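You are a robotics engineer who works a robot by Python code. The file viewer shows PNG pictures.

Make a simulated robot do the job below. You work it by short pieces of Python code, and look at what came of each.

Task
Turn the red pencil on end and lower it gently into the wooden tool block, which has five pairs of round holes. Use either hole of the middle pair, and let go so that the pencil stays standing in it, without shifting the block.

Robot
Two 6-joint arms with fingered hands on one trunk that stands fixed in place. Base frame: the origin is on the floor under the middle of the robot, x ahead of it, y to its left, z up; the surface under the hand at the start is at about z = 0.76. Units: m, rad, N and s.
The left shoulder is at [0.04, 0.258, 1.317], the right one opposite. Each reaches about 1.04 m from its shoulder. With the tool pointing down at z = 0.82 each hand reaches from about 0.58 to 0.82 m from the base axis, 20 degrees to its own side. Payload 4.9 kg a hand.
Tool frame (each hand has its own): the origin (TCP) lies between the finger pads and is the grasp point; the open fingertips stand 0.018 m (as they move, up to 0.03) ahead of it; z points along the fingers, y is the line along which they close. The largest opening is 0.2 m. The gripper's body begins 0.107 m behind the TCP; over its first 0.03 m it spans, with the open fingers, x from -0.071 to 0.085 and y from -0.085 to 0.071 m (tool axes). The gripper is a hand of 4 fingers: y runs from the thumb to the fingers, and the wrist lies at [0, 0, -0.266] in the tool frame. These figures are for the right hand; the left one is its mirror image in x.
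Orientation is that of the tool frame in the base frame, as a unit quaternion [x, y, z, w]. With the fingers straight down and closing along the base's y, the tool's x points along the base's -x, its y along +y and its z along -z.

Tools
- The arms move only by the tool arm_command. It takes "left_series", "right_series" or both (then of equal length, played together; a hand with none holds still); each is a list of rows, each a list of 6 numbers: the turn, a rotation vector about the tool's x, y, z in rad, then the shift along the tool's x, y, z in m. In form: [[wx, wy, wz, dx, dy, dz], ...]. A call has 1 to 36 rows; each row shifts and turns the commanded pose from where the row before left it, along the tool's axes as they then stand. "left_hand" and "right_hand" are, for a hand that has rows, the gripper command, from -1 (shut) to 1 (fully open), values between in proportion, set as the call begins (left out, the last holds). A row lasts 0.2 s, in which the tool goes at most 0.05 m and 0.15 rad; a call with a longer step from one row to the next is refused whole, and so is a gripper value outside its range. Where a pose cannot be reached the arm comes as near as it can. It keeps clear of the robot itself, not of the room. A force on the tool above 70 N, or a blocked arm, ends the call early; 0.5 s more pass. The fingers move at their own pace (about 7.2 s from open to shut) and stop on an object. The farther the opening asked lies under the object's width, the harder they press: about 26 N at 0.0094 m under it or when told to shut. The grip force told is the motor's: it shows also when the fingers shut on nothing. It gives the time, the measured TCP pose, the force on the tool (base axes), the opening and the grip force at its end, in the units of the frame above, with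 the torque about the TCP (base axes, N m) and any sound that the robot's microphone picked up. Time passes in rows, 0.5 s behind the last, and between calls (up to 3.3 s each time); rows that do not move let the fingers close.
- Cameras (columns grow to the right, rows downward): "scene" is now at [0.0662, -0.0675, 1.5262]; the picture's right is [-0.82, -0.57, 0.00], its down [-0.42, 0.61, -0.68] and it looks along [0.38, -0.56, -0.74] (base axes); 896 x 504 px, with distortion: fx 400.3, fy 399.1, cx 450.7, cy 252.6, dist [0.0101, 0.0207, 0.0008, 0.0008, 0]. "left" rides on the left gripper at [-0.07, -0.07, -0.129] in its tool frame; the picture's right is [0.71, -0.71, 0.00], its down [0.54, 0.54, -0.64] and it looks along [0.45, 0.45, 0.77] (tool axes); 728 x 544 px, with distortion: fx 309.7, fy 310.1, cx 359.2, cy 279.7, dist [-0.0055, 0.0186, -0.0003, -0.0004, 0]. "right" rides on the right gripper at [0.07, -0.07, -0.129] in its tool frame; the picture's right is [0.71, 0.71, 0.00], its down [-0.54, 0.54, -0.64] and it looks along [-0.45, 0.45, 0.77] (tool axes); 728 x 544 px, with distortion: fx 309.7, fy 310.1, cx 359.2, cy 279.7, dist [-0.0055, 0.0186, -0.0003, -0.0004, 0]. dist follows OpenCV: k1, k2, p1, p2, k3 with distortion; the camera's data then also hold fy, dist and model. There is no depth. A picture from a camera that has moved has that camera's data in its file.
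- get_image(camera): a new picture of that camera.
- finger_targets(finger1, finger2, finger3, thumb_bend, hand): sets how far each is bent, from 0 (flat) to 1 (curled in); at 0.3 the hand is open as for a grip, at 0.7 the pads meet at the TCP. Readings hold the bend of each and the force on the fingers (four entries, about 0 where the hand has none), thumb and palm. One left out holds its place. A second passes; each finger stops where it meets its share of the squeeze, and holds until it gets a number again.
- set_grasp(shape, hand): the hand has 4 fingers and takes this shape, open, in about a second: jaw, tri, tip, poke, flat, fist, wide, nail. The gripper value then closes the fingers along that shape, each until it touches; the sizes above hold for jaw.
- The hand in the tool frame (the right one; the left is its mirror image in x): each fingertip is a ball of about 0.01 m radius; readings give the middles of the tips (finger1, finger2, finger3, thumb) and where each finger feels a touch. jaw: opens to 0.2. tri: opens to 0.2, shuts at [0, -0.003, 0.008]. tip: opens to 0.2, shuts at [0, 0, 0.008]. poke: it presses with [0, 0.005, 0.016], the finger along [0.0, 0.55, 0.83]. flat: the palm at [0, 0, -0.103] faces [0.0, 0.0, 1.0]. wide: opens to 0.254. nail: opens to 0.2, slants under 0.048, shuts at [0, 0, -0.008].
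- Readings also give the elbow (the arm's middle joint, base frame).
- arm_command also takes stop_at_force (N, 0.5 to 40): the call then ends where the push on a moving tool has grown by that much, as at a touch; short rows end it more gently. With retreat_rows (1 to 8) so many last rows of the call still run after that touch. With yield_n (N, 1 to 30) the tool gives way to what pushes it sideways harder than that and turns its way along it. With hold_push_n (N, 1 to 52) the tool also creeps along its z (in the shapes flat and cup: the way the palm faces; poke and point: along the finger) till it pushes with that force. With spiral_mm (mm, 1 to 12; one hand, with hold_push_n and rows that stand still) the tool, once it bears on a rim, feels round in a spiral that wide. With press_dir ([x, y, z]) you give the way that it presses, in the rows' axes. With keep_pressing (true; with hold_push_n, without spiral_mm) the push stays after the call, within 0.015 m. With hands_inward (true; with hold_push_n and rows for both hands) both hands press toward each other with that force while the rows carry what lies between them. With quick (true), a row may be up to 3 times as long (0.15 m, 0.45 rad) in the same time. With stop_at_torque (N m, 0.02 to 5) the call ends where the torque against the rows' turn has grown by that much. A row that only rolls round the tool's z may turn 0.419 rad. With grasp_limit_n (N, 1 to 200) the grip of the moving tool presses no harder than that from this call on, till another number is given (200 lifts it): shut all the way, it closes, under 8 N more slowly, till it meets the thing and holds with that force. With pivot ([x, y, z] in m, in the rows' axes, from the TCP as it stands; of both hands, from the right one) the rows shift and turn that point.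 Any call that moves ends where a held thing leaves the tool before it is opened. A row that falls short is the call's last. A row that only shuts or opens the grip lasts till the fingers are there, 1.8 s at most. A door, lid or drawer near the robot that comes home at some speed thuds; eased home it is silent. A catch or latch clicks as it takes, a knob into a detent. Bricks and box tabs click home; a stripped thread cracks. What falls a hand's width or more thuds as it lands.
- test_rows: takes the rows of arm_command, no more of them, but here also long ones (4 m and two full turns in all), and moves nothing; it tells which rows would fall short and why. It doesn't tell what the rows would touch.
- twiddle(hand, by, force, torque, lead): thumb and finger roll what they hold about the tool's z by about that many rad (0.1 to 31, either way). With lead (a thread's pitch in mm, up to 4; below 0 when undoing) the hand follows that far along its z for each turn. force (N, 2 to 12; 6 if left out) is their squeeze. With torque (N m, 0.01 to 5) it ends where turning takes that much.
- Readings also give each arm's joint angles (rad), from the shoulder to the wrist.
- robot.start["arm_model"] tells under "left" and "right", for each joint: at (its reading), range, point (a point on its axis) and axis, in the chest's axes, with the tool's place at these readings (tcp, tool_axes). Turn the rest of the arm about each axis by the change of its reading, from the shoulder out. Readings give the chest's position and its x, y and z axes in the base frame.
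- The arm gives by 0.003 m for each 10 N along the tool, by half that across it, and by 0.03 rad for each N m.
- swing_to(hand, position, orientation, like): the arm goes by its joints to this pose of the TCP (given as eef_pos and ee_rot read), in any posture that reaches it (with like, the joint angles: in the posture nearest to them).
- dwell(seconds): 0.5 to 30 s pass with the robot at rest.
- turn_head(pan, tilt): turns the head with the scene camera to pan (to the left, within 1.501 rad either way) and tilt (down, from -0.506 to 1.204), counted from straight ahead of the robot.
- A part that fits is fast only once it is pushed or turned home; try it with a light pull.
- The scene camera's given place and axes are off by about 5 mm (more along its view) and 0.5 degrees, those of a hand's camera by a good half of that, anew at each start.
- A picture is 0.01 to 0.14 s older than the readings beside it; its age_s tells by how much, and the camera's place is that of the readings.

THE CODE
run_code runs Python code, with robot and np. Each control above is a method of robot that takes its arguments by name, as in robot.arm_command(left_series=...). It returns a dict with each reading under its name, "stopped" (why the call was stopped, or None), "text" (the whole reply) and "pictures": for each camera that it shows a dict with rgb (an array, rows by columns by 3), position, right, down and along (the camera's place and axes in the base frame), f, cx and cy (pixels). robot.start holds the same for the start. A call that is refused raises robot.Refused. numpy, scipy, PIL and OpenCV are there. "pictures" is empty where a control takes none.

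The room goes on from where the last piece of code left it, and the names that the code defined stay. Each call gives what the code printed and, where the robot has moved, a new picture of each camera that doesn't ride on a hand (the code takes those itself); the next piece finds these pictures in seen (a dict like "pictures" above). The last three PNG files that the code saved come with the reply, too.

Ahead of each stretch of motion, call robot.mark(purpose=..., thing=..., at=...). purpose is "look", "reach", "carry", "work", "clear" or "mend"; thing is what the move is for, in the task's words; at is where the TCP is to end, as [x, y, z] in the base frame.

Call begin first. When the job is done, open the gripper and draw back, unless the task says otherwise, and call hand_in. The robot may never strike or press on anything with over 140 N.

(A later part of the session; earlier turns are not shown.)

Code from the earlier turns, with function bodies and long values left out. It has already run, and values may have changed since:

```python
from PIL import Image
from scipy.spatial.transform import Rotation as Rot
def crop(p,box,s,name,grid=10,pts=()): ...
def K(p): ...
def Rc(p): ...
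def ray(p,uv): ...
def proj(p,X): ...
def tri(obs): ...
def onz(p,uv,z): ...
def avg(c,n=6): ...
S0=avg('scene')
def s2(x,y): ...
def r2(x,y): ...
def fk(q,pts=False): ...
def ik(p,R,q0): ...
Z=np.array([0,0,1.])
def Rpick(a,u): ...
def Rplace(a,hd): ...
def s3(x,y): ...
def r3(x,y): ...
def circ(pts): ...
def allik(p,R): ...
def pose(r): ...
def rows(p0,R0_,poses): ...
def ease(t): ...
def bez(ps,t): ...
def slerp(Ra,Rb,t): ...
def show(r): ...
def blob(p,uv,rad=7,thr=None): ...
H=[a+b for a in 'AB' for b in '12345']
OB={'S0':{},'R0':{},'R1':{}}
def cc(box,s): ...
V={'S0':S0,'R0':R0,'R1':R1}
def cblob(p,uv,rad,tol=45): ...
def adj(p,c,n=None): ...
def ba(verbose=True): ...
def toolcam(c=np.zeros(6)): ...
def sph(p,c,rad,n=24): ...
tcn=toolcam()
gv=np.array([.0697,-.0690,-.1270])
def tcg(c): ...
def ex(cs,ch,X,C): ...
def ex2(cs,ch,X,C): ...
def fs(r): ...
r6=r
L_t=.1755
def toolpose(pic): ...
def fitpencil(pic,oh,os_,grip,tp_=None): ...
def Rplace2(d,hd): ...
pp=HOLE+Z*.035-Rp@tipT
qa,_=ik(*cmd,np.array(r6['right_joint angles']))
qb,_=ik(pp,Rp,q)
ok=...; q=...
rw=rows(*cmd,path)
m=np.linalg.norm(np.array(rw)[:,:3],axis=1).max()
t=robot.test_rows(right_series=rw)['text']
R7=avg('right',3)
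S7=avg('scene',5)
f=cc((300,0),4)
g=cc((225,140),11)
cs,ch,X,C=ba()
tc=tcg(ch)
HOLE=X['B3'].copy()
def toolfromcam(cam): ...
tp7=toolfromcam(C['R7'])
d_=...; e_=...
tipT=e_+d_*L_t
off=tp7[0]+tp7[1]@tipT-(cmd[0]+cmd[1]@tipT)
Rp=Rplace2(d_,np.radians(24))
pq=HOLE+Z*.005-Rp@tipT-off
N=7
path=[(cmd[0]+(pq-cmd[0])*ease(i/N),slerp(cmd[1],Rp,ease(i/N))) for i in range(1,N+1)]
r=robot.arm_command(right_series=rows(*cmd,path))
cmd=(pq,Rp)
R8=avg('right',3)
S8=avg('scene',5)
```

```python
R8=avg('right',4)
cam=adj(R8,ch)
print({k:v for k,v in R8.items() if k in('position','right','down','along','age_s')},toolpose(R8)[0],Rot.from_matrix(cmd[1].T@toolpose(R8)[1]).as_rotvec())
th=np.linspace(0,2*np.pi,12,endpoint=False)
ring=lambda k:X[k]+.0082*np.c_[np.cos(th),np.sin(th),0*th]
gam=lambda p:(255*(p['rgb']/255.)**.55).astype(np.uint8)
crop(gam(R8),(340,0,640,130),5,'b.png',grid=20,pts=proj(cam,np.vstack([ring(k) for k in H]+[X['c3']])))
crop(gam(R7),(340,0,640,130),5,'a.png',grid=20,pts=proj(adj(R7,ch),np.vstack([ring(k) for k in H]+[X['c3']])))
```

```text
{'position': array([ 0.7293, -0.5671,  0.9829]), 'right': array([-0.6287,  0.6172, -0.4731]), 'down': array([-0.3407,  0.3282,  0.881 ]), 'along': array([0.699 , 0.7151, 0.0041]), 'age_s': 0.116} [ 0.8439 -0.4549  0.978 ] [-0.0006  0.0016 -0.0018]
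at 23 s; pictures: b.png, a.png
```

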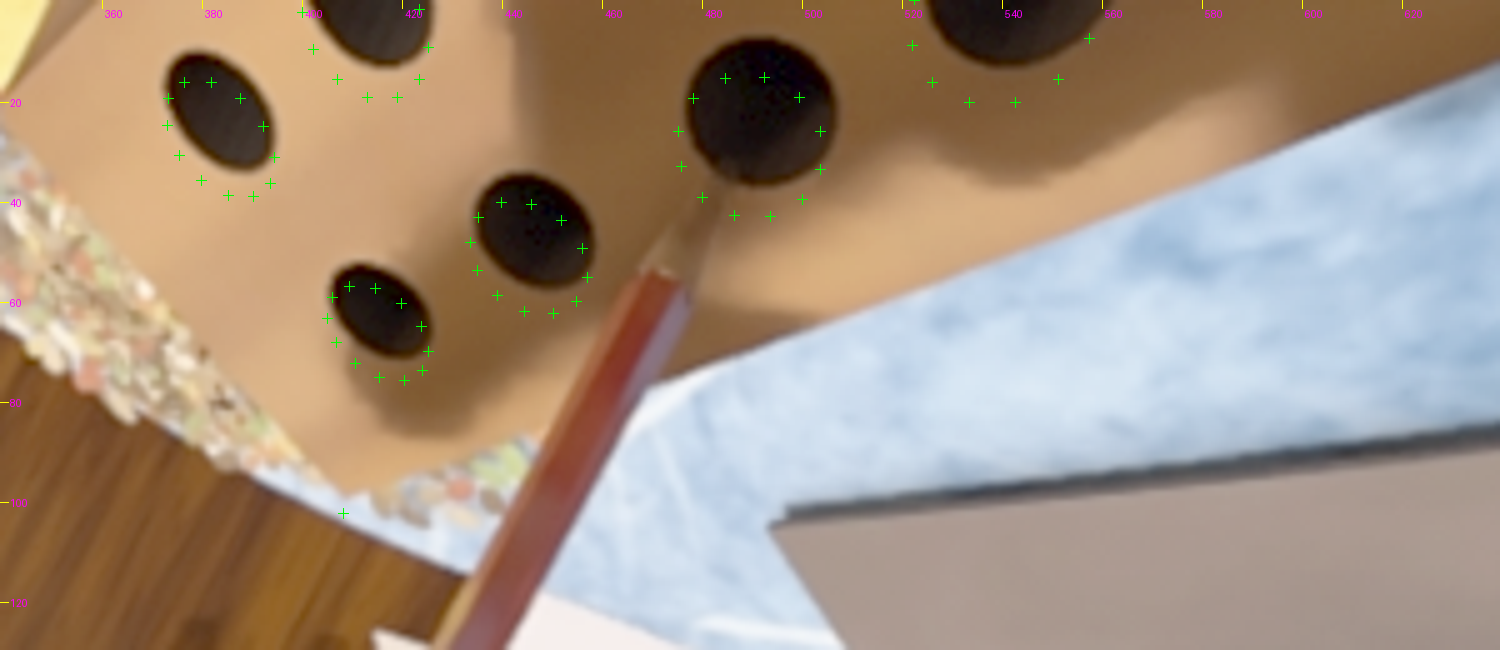

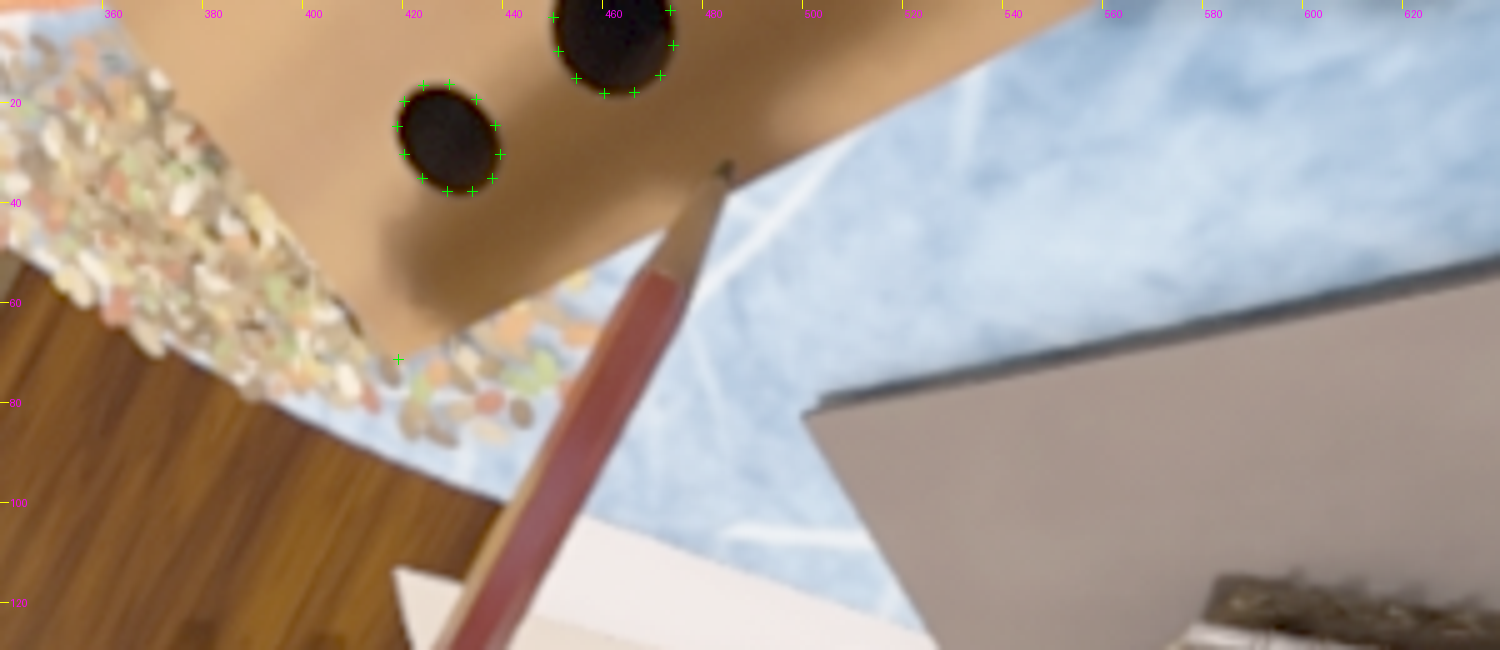

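```python
f=cc((340,0),5)
R8c=dict(R8);R8c['position']=cmd[0]+cmd[1]@gv;R8c['right'],R8c['down'],R8c['along']=(cmd[1]@Rc(tcn)).T
V['R8']=R8c;OB['R8']=dict(B3=f(761,112),B4=f(535,231),B5=f(381,311),A5=f(220,112))
cs,ch,X,C=ba();tc=tcg(ch);HOLE=X['B3'].copy()
tp8=toolfromcam(C['R8']);print(tp8[0],cmd[0])
f=cc((300,0),4);g=cc((240,150),12)
e_,d_=fitpencil(R8,dict(eraser=f(137,1260),ferr=f(219,1113),cone=f(691,228),tip=f(745,127)),dict(eraser=g(223,177),cone=g(491,822)),[-.001,.004,.0092],tp8)
print(HOLE)
```

```text
chi2 29.529692508993627 129 
cs [-0.0008 -0.0017 -0.0028  0.0041 -0.0041  0.0049] [0.0022 0.0023 0.0035 0.0026 0.0025 0.0027] 
ch [-0.0012  0.0002 -0.0003 -0.0022  0.002   0.0013] [0.0004 0.0005 0.0006 0.0016 0.0014 0.0019] 
 [[ 0.0002 -0.0002 -0.0001  0.0003  0.0008 -0.0003]
 [-0.0003 -0.0002  0.0004  0.     -0.0009  0.0002]
 [ 0.0001  0.0006 -0.0003 -0.0009  0.0004  0.0001]
 [-0.     -0.0002 -0.0001  0.0005  0.0001 -0.0001]
 [ 0.      0.0003  0.0004 -0.0005 -0.0001  0.0003]]
A3 [ 0.8585 -0.478   0.8288] [0.001  0.0005 0.0009]
B3 [ 0.8514 -0.4457  0.8287] [0.0008 0.0005 0.0009]
b1 [ 0.7857 -0.5115  0.7645] [0.0025 0.0008 0.0031]
b2 [ 0.7719 -0.4366  0.7607] [0.0021 0.0008 0.0027]
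c1 [ 0.7864 -0.5126  0.8304] [0.0025 0.0007 0.0027]
c2 [ 0.7702 -0.4361  0.8295] [0.002  0.0007 0.0021]
c3 [ 0.9435 -0.3988  0.8284] [0.0017 0.001  0.0014]
c4 [ 0.9599 -0.4743  0.8284] [0.0035 0.0009 0.0027]
cone [ 0.6429 -0.306   0.8665] [0.0007 0.0009 0.0011]
eraser [ 0.6117 -0.4626  0.8663] [0.0007 0.0005 0.0012]
ferr [ 0.6166 -0.4394  0.8665] [0.0007 0.0005 0.0012]
lid [ 0.6268 -0.3785  0.8612] [0.0009 0.0008 0.0017]
tG [ 0.489  -0.4239  0.7696] [0.0007 0.0008 0.0019]
tW [ 0.4749 -0.3365  0.7693] [0.0007 0.001  0.0018]
tY [ 0.5038 -0.344   0.7689] [0.0006 0.0009 0.0016]
[ 0.8455 -0.4527  0.9785] [ 0.8454 -0.4531  0.9782]
res [-0.   0.1  0.8 -0.  -1.  -0.4  1.   0.4 -0.6  0.2  0.7  0.6 -0.5  0.1
 -0.4 -0.2]
tool e [-0.0288  0.0086 -0.0096] d [ 0.8131 -0.1425  0.5643] lean 34.7614604310842 world tip [ 0.8525 -0.4452  0.8332] dir [ 0.0015  0.0043 -1.    ]
[ 0.8514 -0.4457  0.8287]
at 23 s; pictures: none, as the robot has not moved
```

```python
steps=[.002,.004,.005,.005,.005,.005,.004,.003,.002,.002]+[.00125]*26
zz=np.cumsum(steps);dxy=np.array([-.001,-.0004,0])
path=[(cmd[0]+dxy*min(1,z/.006)-Z*z,cmd[1]) for z in zz]
robot.mark(purpose='carry',thing='red pencil',at=[float(v) for v in cmd[0]+dxy-Z*.06])
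r=robot.arm_command(right_series=rows(*cmd,path),stop_at_force=1.5);show(r);r9=r
print('depth',HOLE[2]-(.8332-(cmd[0][2]-r['right_eef_pos'][2])))
R9=avg('right',2);S9=avg('scene',4)
crop(gam(R9),(290,0,590,330),4,'b.png',grid=20)
crop(S9,(235,150,340,265),10,'a.png',pts=proj(C['S0'],np.array([X[k] for k in H+['c1','c2','c3','c4']])))
```

```text
stopped stopped in row 31 (right hand): the force on the tool changed by as much as was asked; the commanded pose now lies on the row's line, as far along as the tool got
time_s 30.0
right_eef_pos [0.8442, -0.453, 0.9184]
right_ee_rot [-0.107, 0.878, 0.138, 0.446]
right_wrist_force [-1.5, -0.5, 1.1]
right_torque [0.0, 0.0, 0.01]
right_width 0.0446
right_finger_force 5.6
right_shape fingers
right_bend [0.5, 0.67, 0.5, 0.72]
right_finger forces [0.0, 5.2, 0.0, 0.1, 5.0, 0.0]
right_fingertips [[0.0588, 0.0004, 0.0076], [-0.0013, 0.0153, 0.0091], [-0.0592, 0.0002, 0.0077], [-0.0001, -0.0069, 0.0064]]
right_touch [None, [-0.0008, 0.0079, 0.0105], None, [-0.0007, 0.0009, 0.0085]]
right_joint angles [0.63, 0.471, 0.0, 0.969, -2.353, 1.093, 0.553]
right_elbow [0.2614, -0.4268, 1.0682]
right joints allow a turn about the tool's z of [2.443, -3.491]
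depth 0.05529440176854972
at 30 s; pictures: scene, b.png, a.png
```

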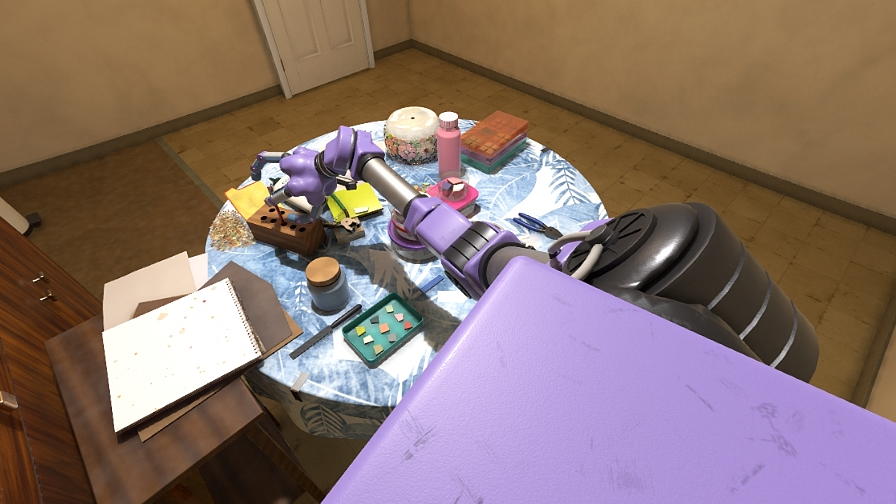

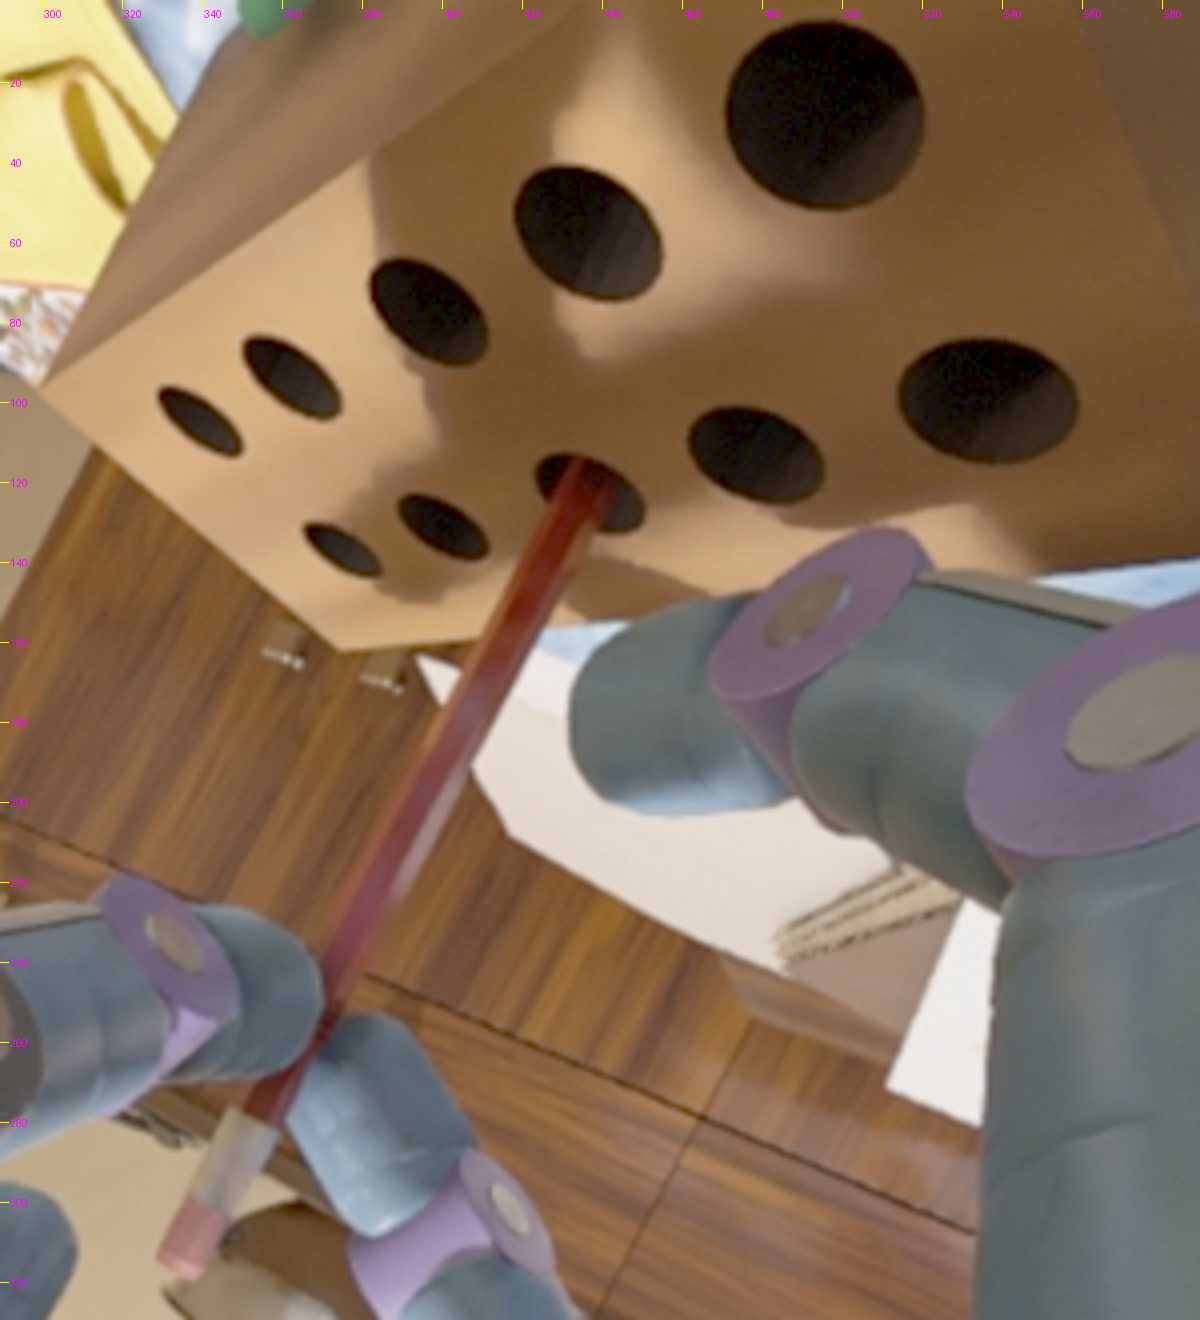

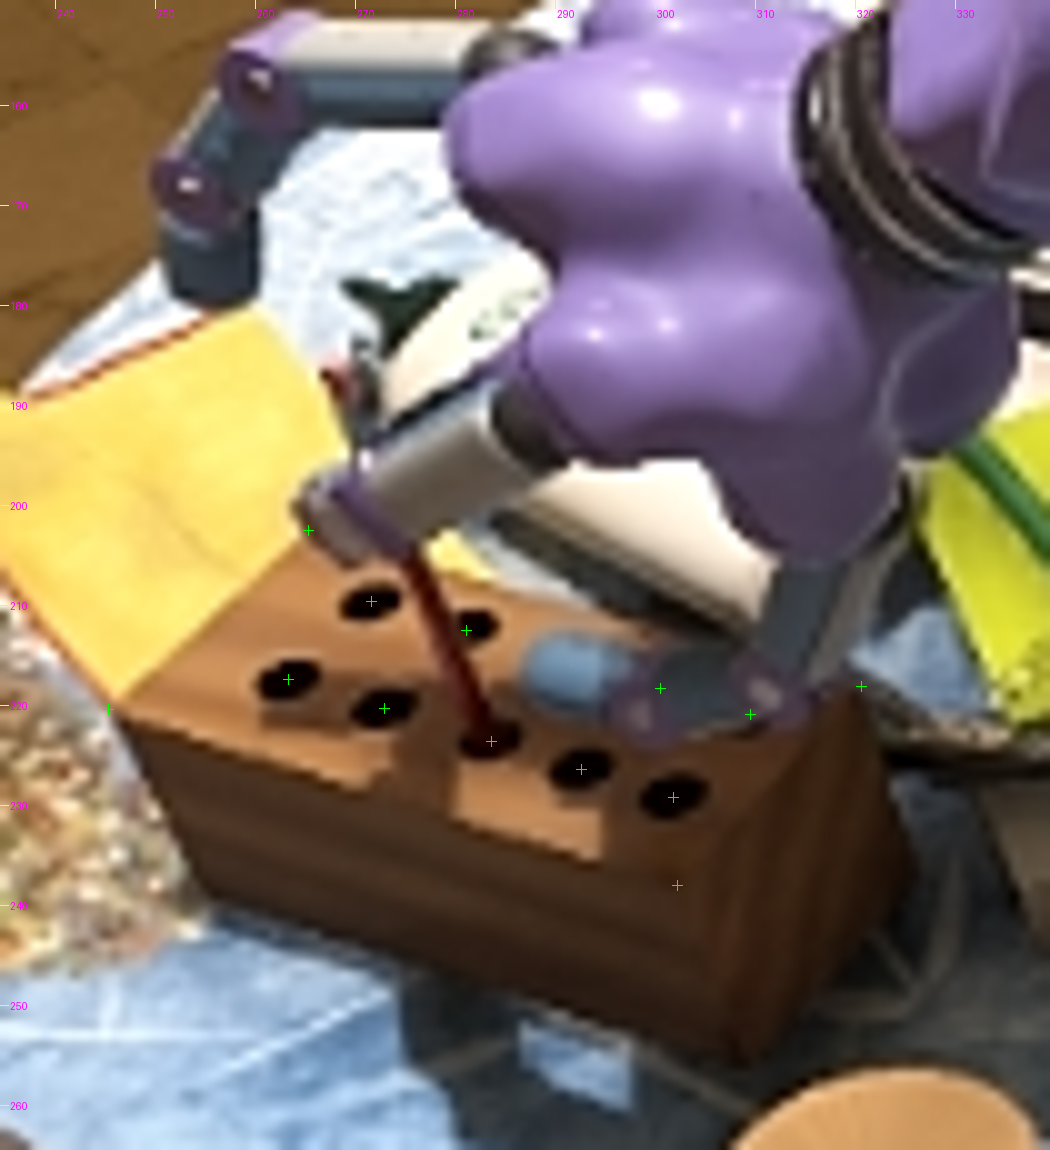

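```python
r=robot.dwell(seconds=.5);print(r['right_mean force']);fs(r)
cur=np.array(r['right_eef_pos']);h=np.array([np.cos(np.radians(24)),np.sin(np.radians(24)),0])
pend=cur-h*.10+Z*.13
if r['right_mean force'][2]>.5:
    robot.mark(purpose='clear',thing='red pencil',at=[float(v) for v in pend])
    r=robot.finger_targets(hand='right',finger2=.5,thumb_bend=.5);fs(r);print([l for l in r['text'].split('\n') if not l.startswith(('left','right','chest','head'))])
    R10=avg('right',1)
    crop(gam(R10),(250,0,590,350),3,'b.png',grid=20)
```

```text
[0.34, 0.39, 0.64]
30.5 None 0.0446 [0.5, 0.67, 0.5, 0.72] [-0.0013, 0.0153, 0.0091] [-0.0001, -0.0069, 0.0064] [0.1, 5.1, 0.0, 0.1, 5.0, 0.0] 5.3 [-0.2, -0.8, 0.4]
31.8 None 0.0489 [0.5, 0.64, 0.5, 0.64] [-0.0002, 0.0238, 0.0104] [0.0001, -0.0249, 0.0082] [0.0, 0.1, 0.0, 0.0, 0.0, 0.1] 0.1 [0.1, -0.3, 0.3]
['time_s: 31.8']
at 32 s; pictures: scene, b.png
```

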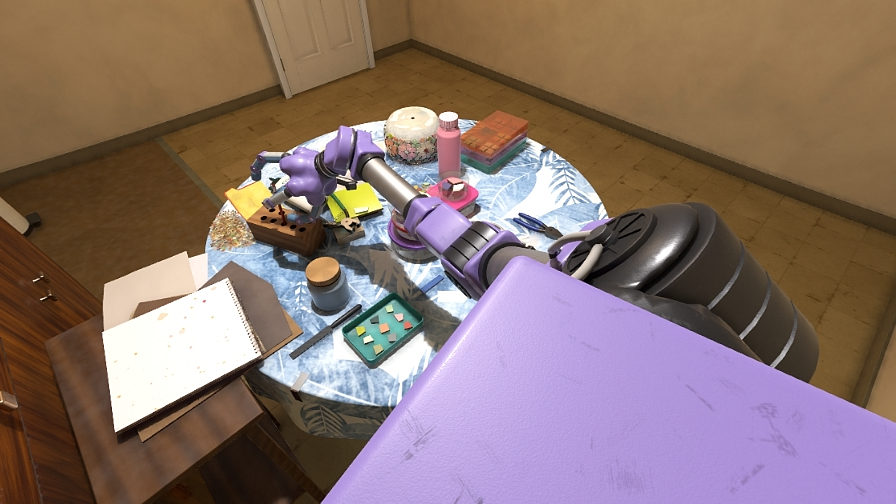

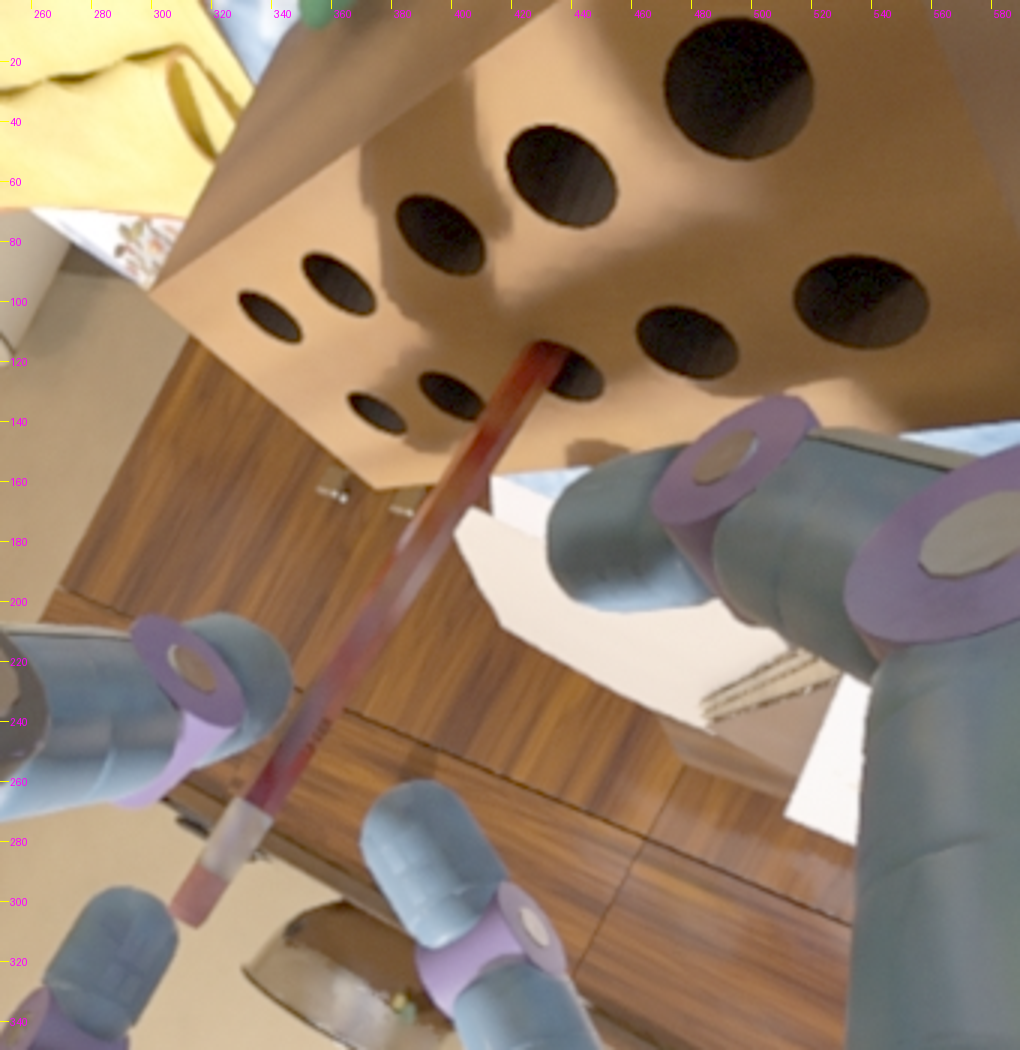

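```python
R=cmd[1];mid=cur-h*.05+Z*.085
N=10
rwA=rows(cur,R,[(cur+(mid-cur)*ease(i/N),R) for i in range(1,N+1)])
pend=cur-h*.11+Z*.15
rwB=rows(mid,R,[(mid+(pend-mid)*ease(i/N),R) for i in range(1,N+1)])
t=robot.test_rows(right_series=rwA+rwB)['text'];print(t);assert 'every row is in reach' in t
robot.mark(purpose='clear',thing='red pencil',at=[float(v) for v in pend])
r=robot.arm_command(right_series=rwA);fs(r);assert r['stopped'] is None
r=robot.arm_command(right_series=rwB,right_hand=1.0);show(r)
S11=avg('scene',5);R11=avg('right',1)
crop(S11,(225,165,385,325),7,'a.png',pts=proj(C['S0'],np.array([X[k] for k in H+['lid']])))
print({k:(blob(S11,OB['S0'][k],5)-OB['S0'][k]).round(2) for k in('A1','A5','B1','B5')})
Image.fromarray(np.vstack([S0['rgb'][150:390,190:540],S11['rgb'][150:390,190:540]])).resize((875,1200),Image.BICUBIC).save('b.png')
```

```text
every row is in reach
right fingertips at the last pose, as now bent (base frame): [[0.716, -0.499, 1.016], [0.745, -0.472, 1.066], [0.785, -0.492, 1.112], [0.758, -0.519, 1.06]]
34.3 None 0.0689 [0.5, 0.55, 0.5, 0.5] [0.0004, 0.0471, 0.0083] [0.0003, -0.0601, 0.008] [0.0, 0.0, 0.0, 0.0, 0.1, 0.1] 0.0 [-0.4, 0.0, 0.3]
stopped None
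time_s 36.6
right_eef_pos [0.7456, -0.4983, 1.069]
right_ee_rot [-0.107, 0.878, 0.138, 0.446]
right_wrist_force [-0.3, -0.4, 0.3]
right_torque [-0.02, -0.02, 0.01]
right_width 0.1982
right_finger_force 0.0
right_shape jaw
right_bend [0.3, 0.3, 0.3, 0.31]
right_finger forces [0.0, 0.0, 0.0, 0.0, 0.1, 0.1]
right_fingertips [[0.1097, 0.0001, 0.0082], [0.0003, 0.1103, 0.008], [-0.1104, -0.0008, 0.0081], [0.0006, -0.1095, 0.0079]]
right_joint angles [0.398, 0.857, 0.0, 1.494, -2.19, 1.236, 0.881]
right_elbow [0.1656, -0.5411, 1.1049]
right joints allow a turn about the tool's z of [2.094, -3.84]
{'A1': array([0.77, 1.52]), 'A5': array([ 0., -0.]), 'B1': array([ 0.11, -0.28]), 'B5': array([-0., -0.])}
at 37 s; pictures: scene, a.png, b.png
```

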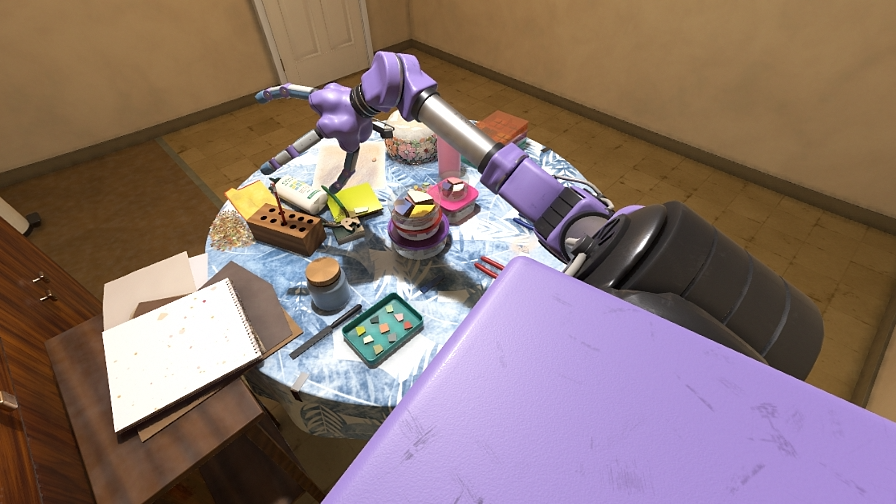

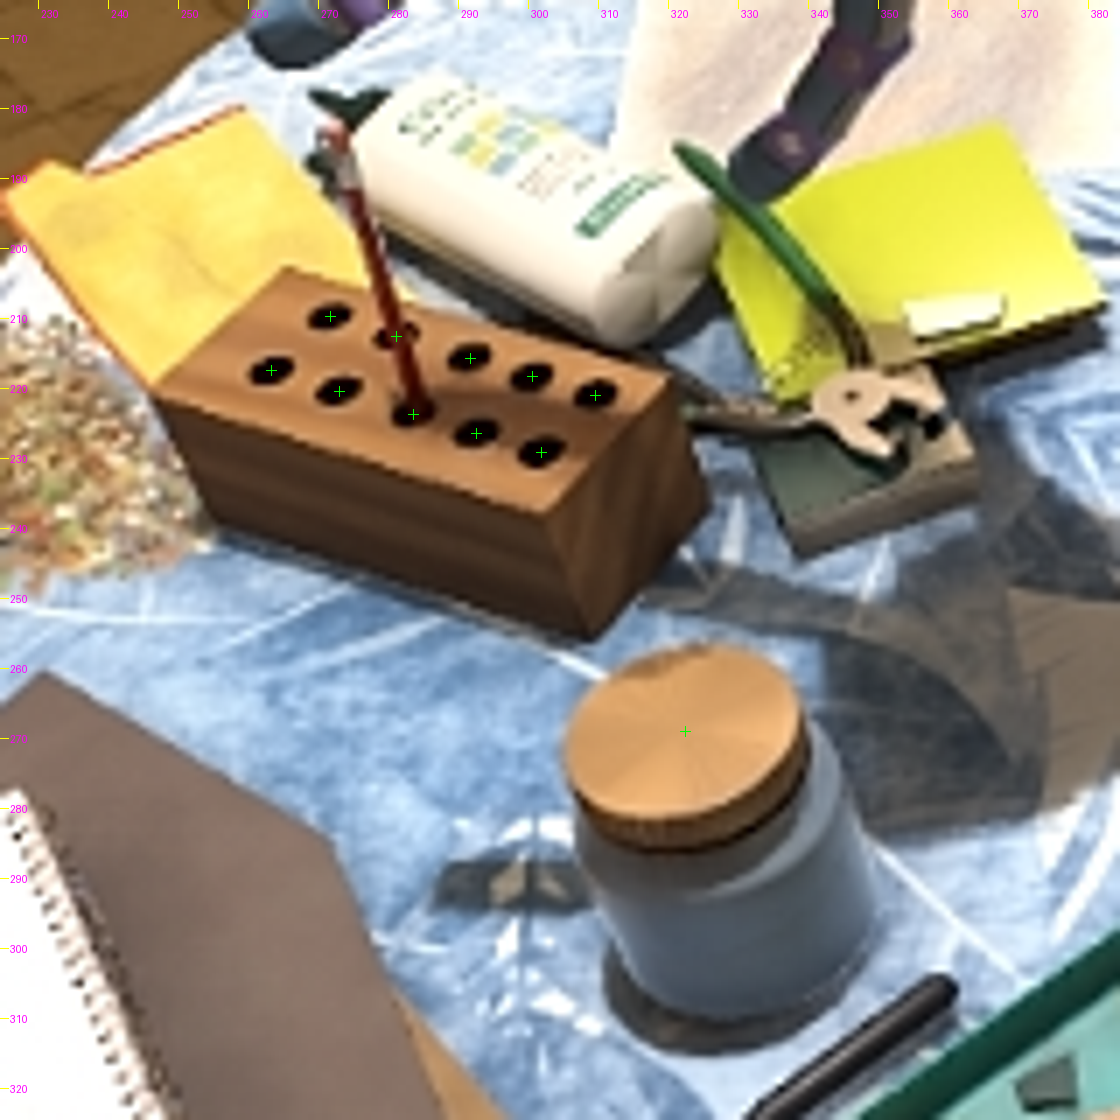

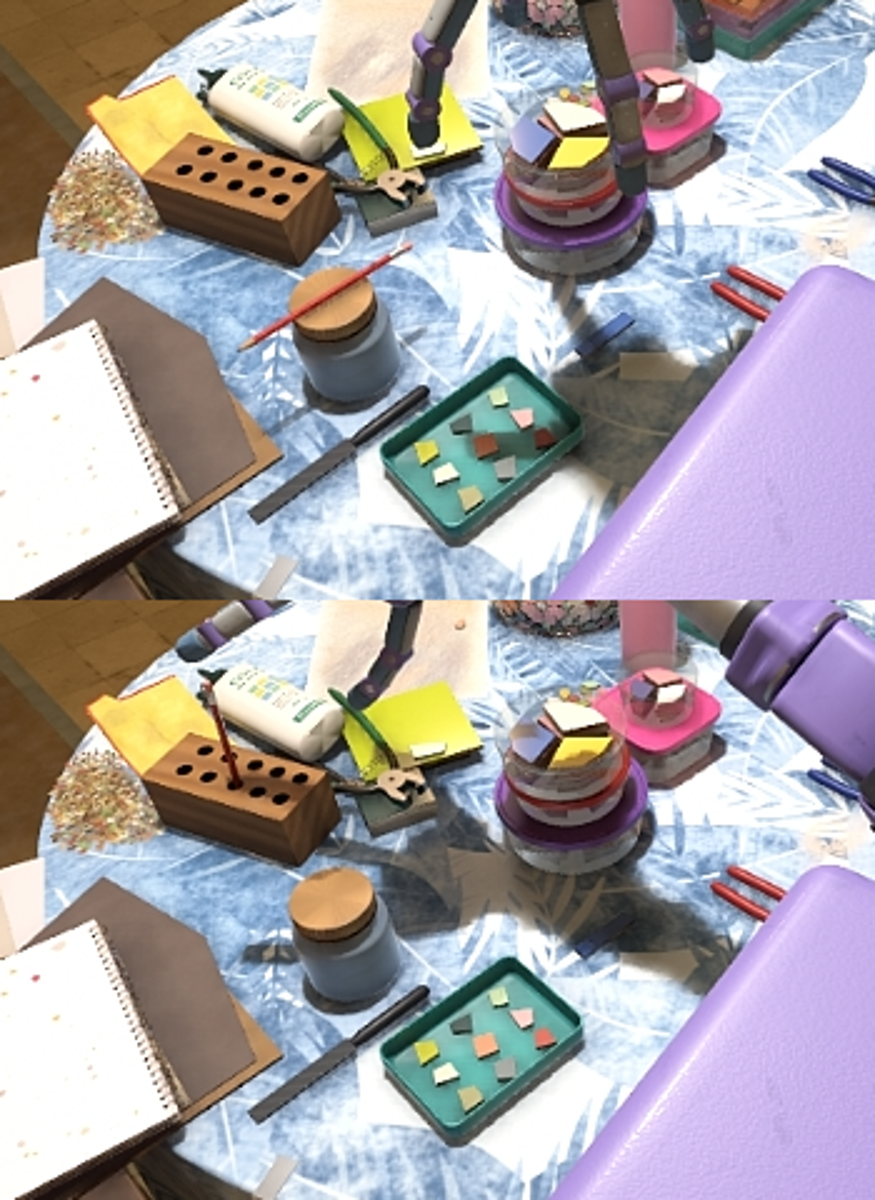

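Request:
hand_in()

```text
Handed in.
```

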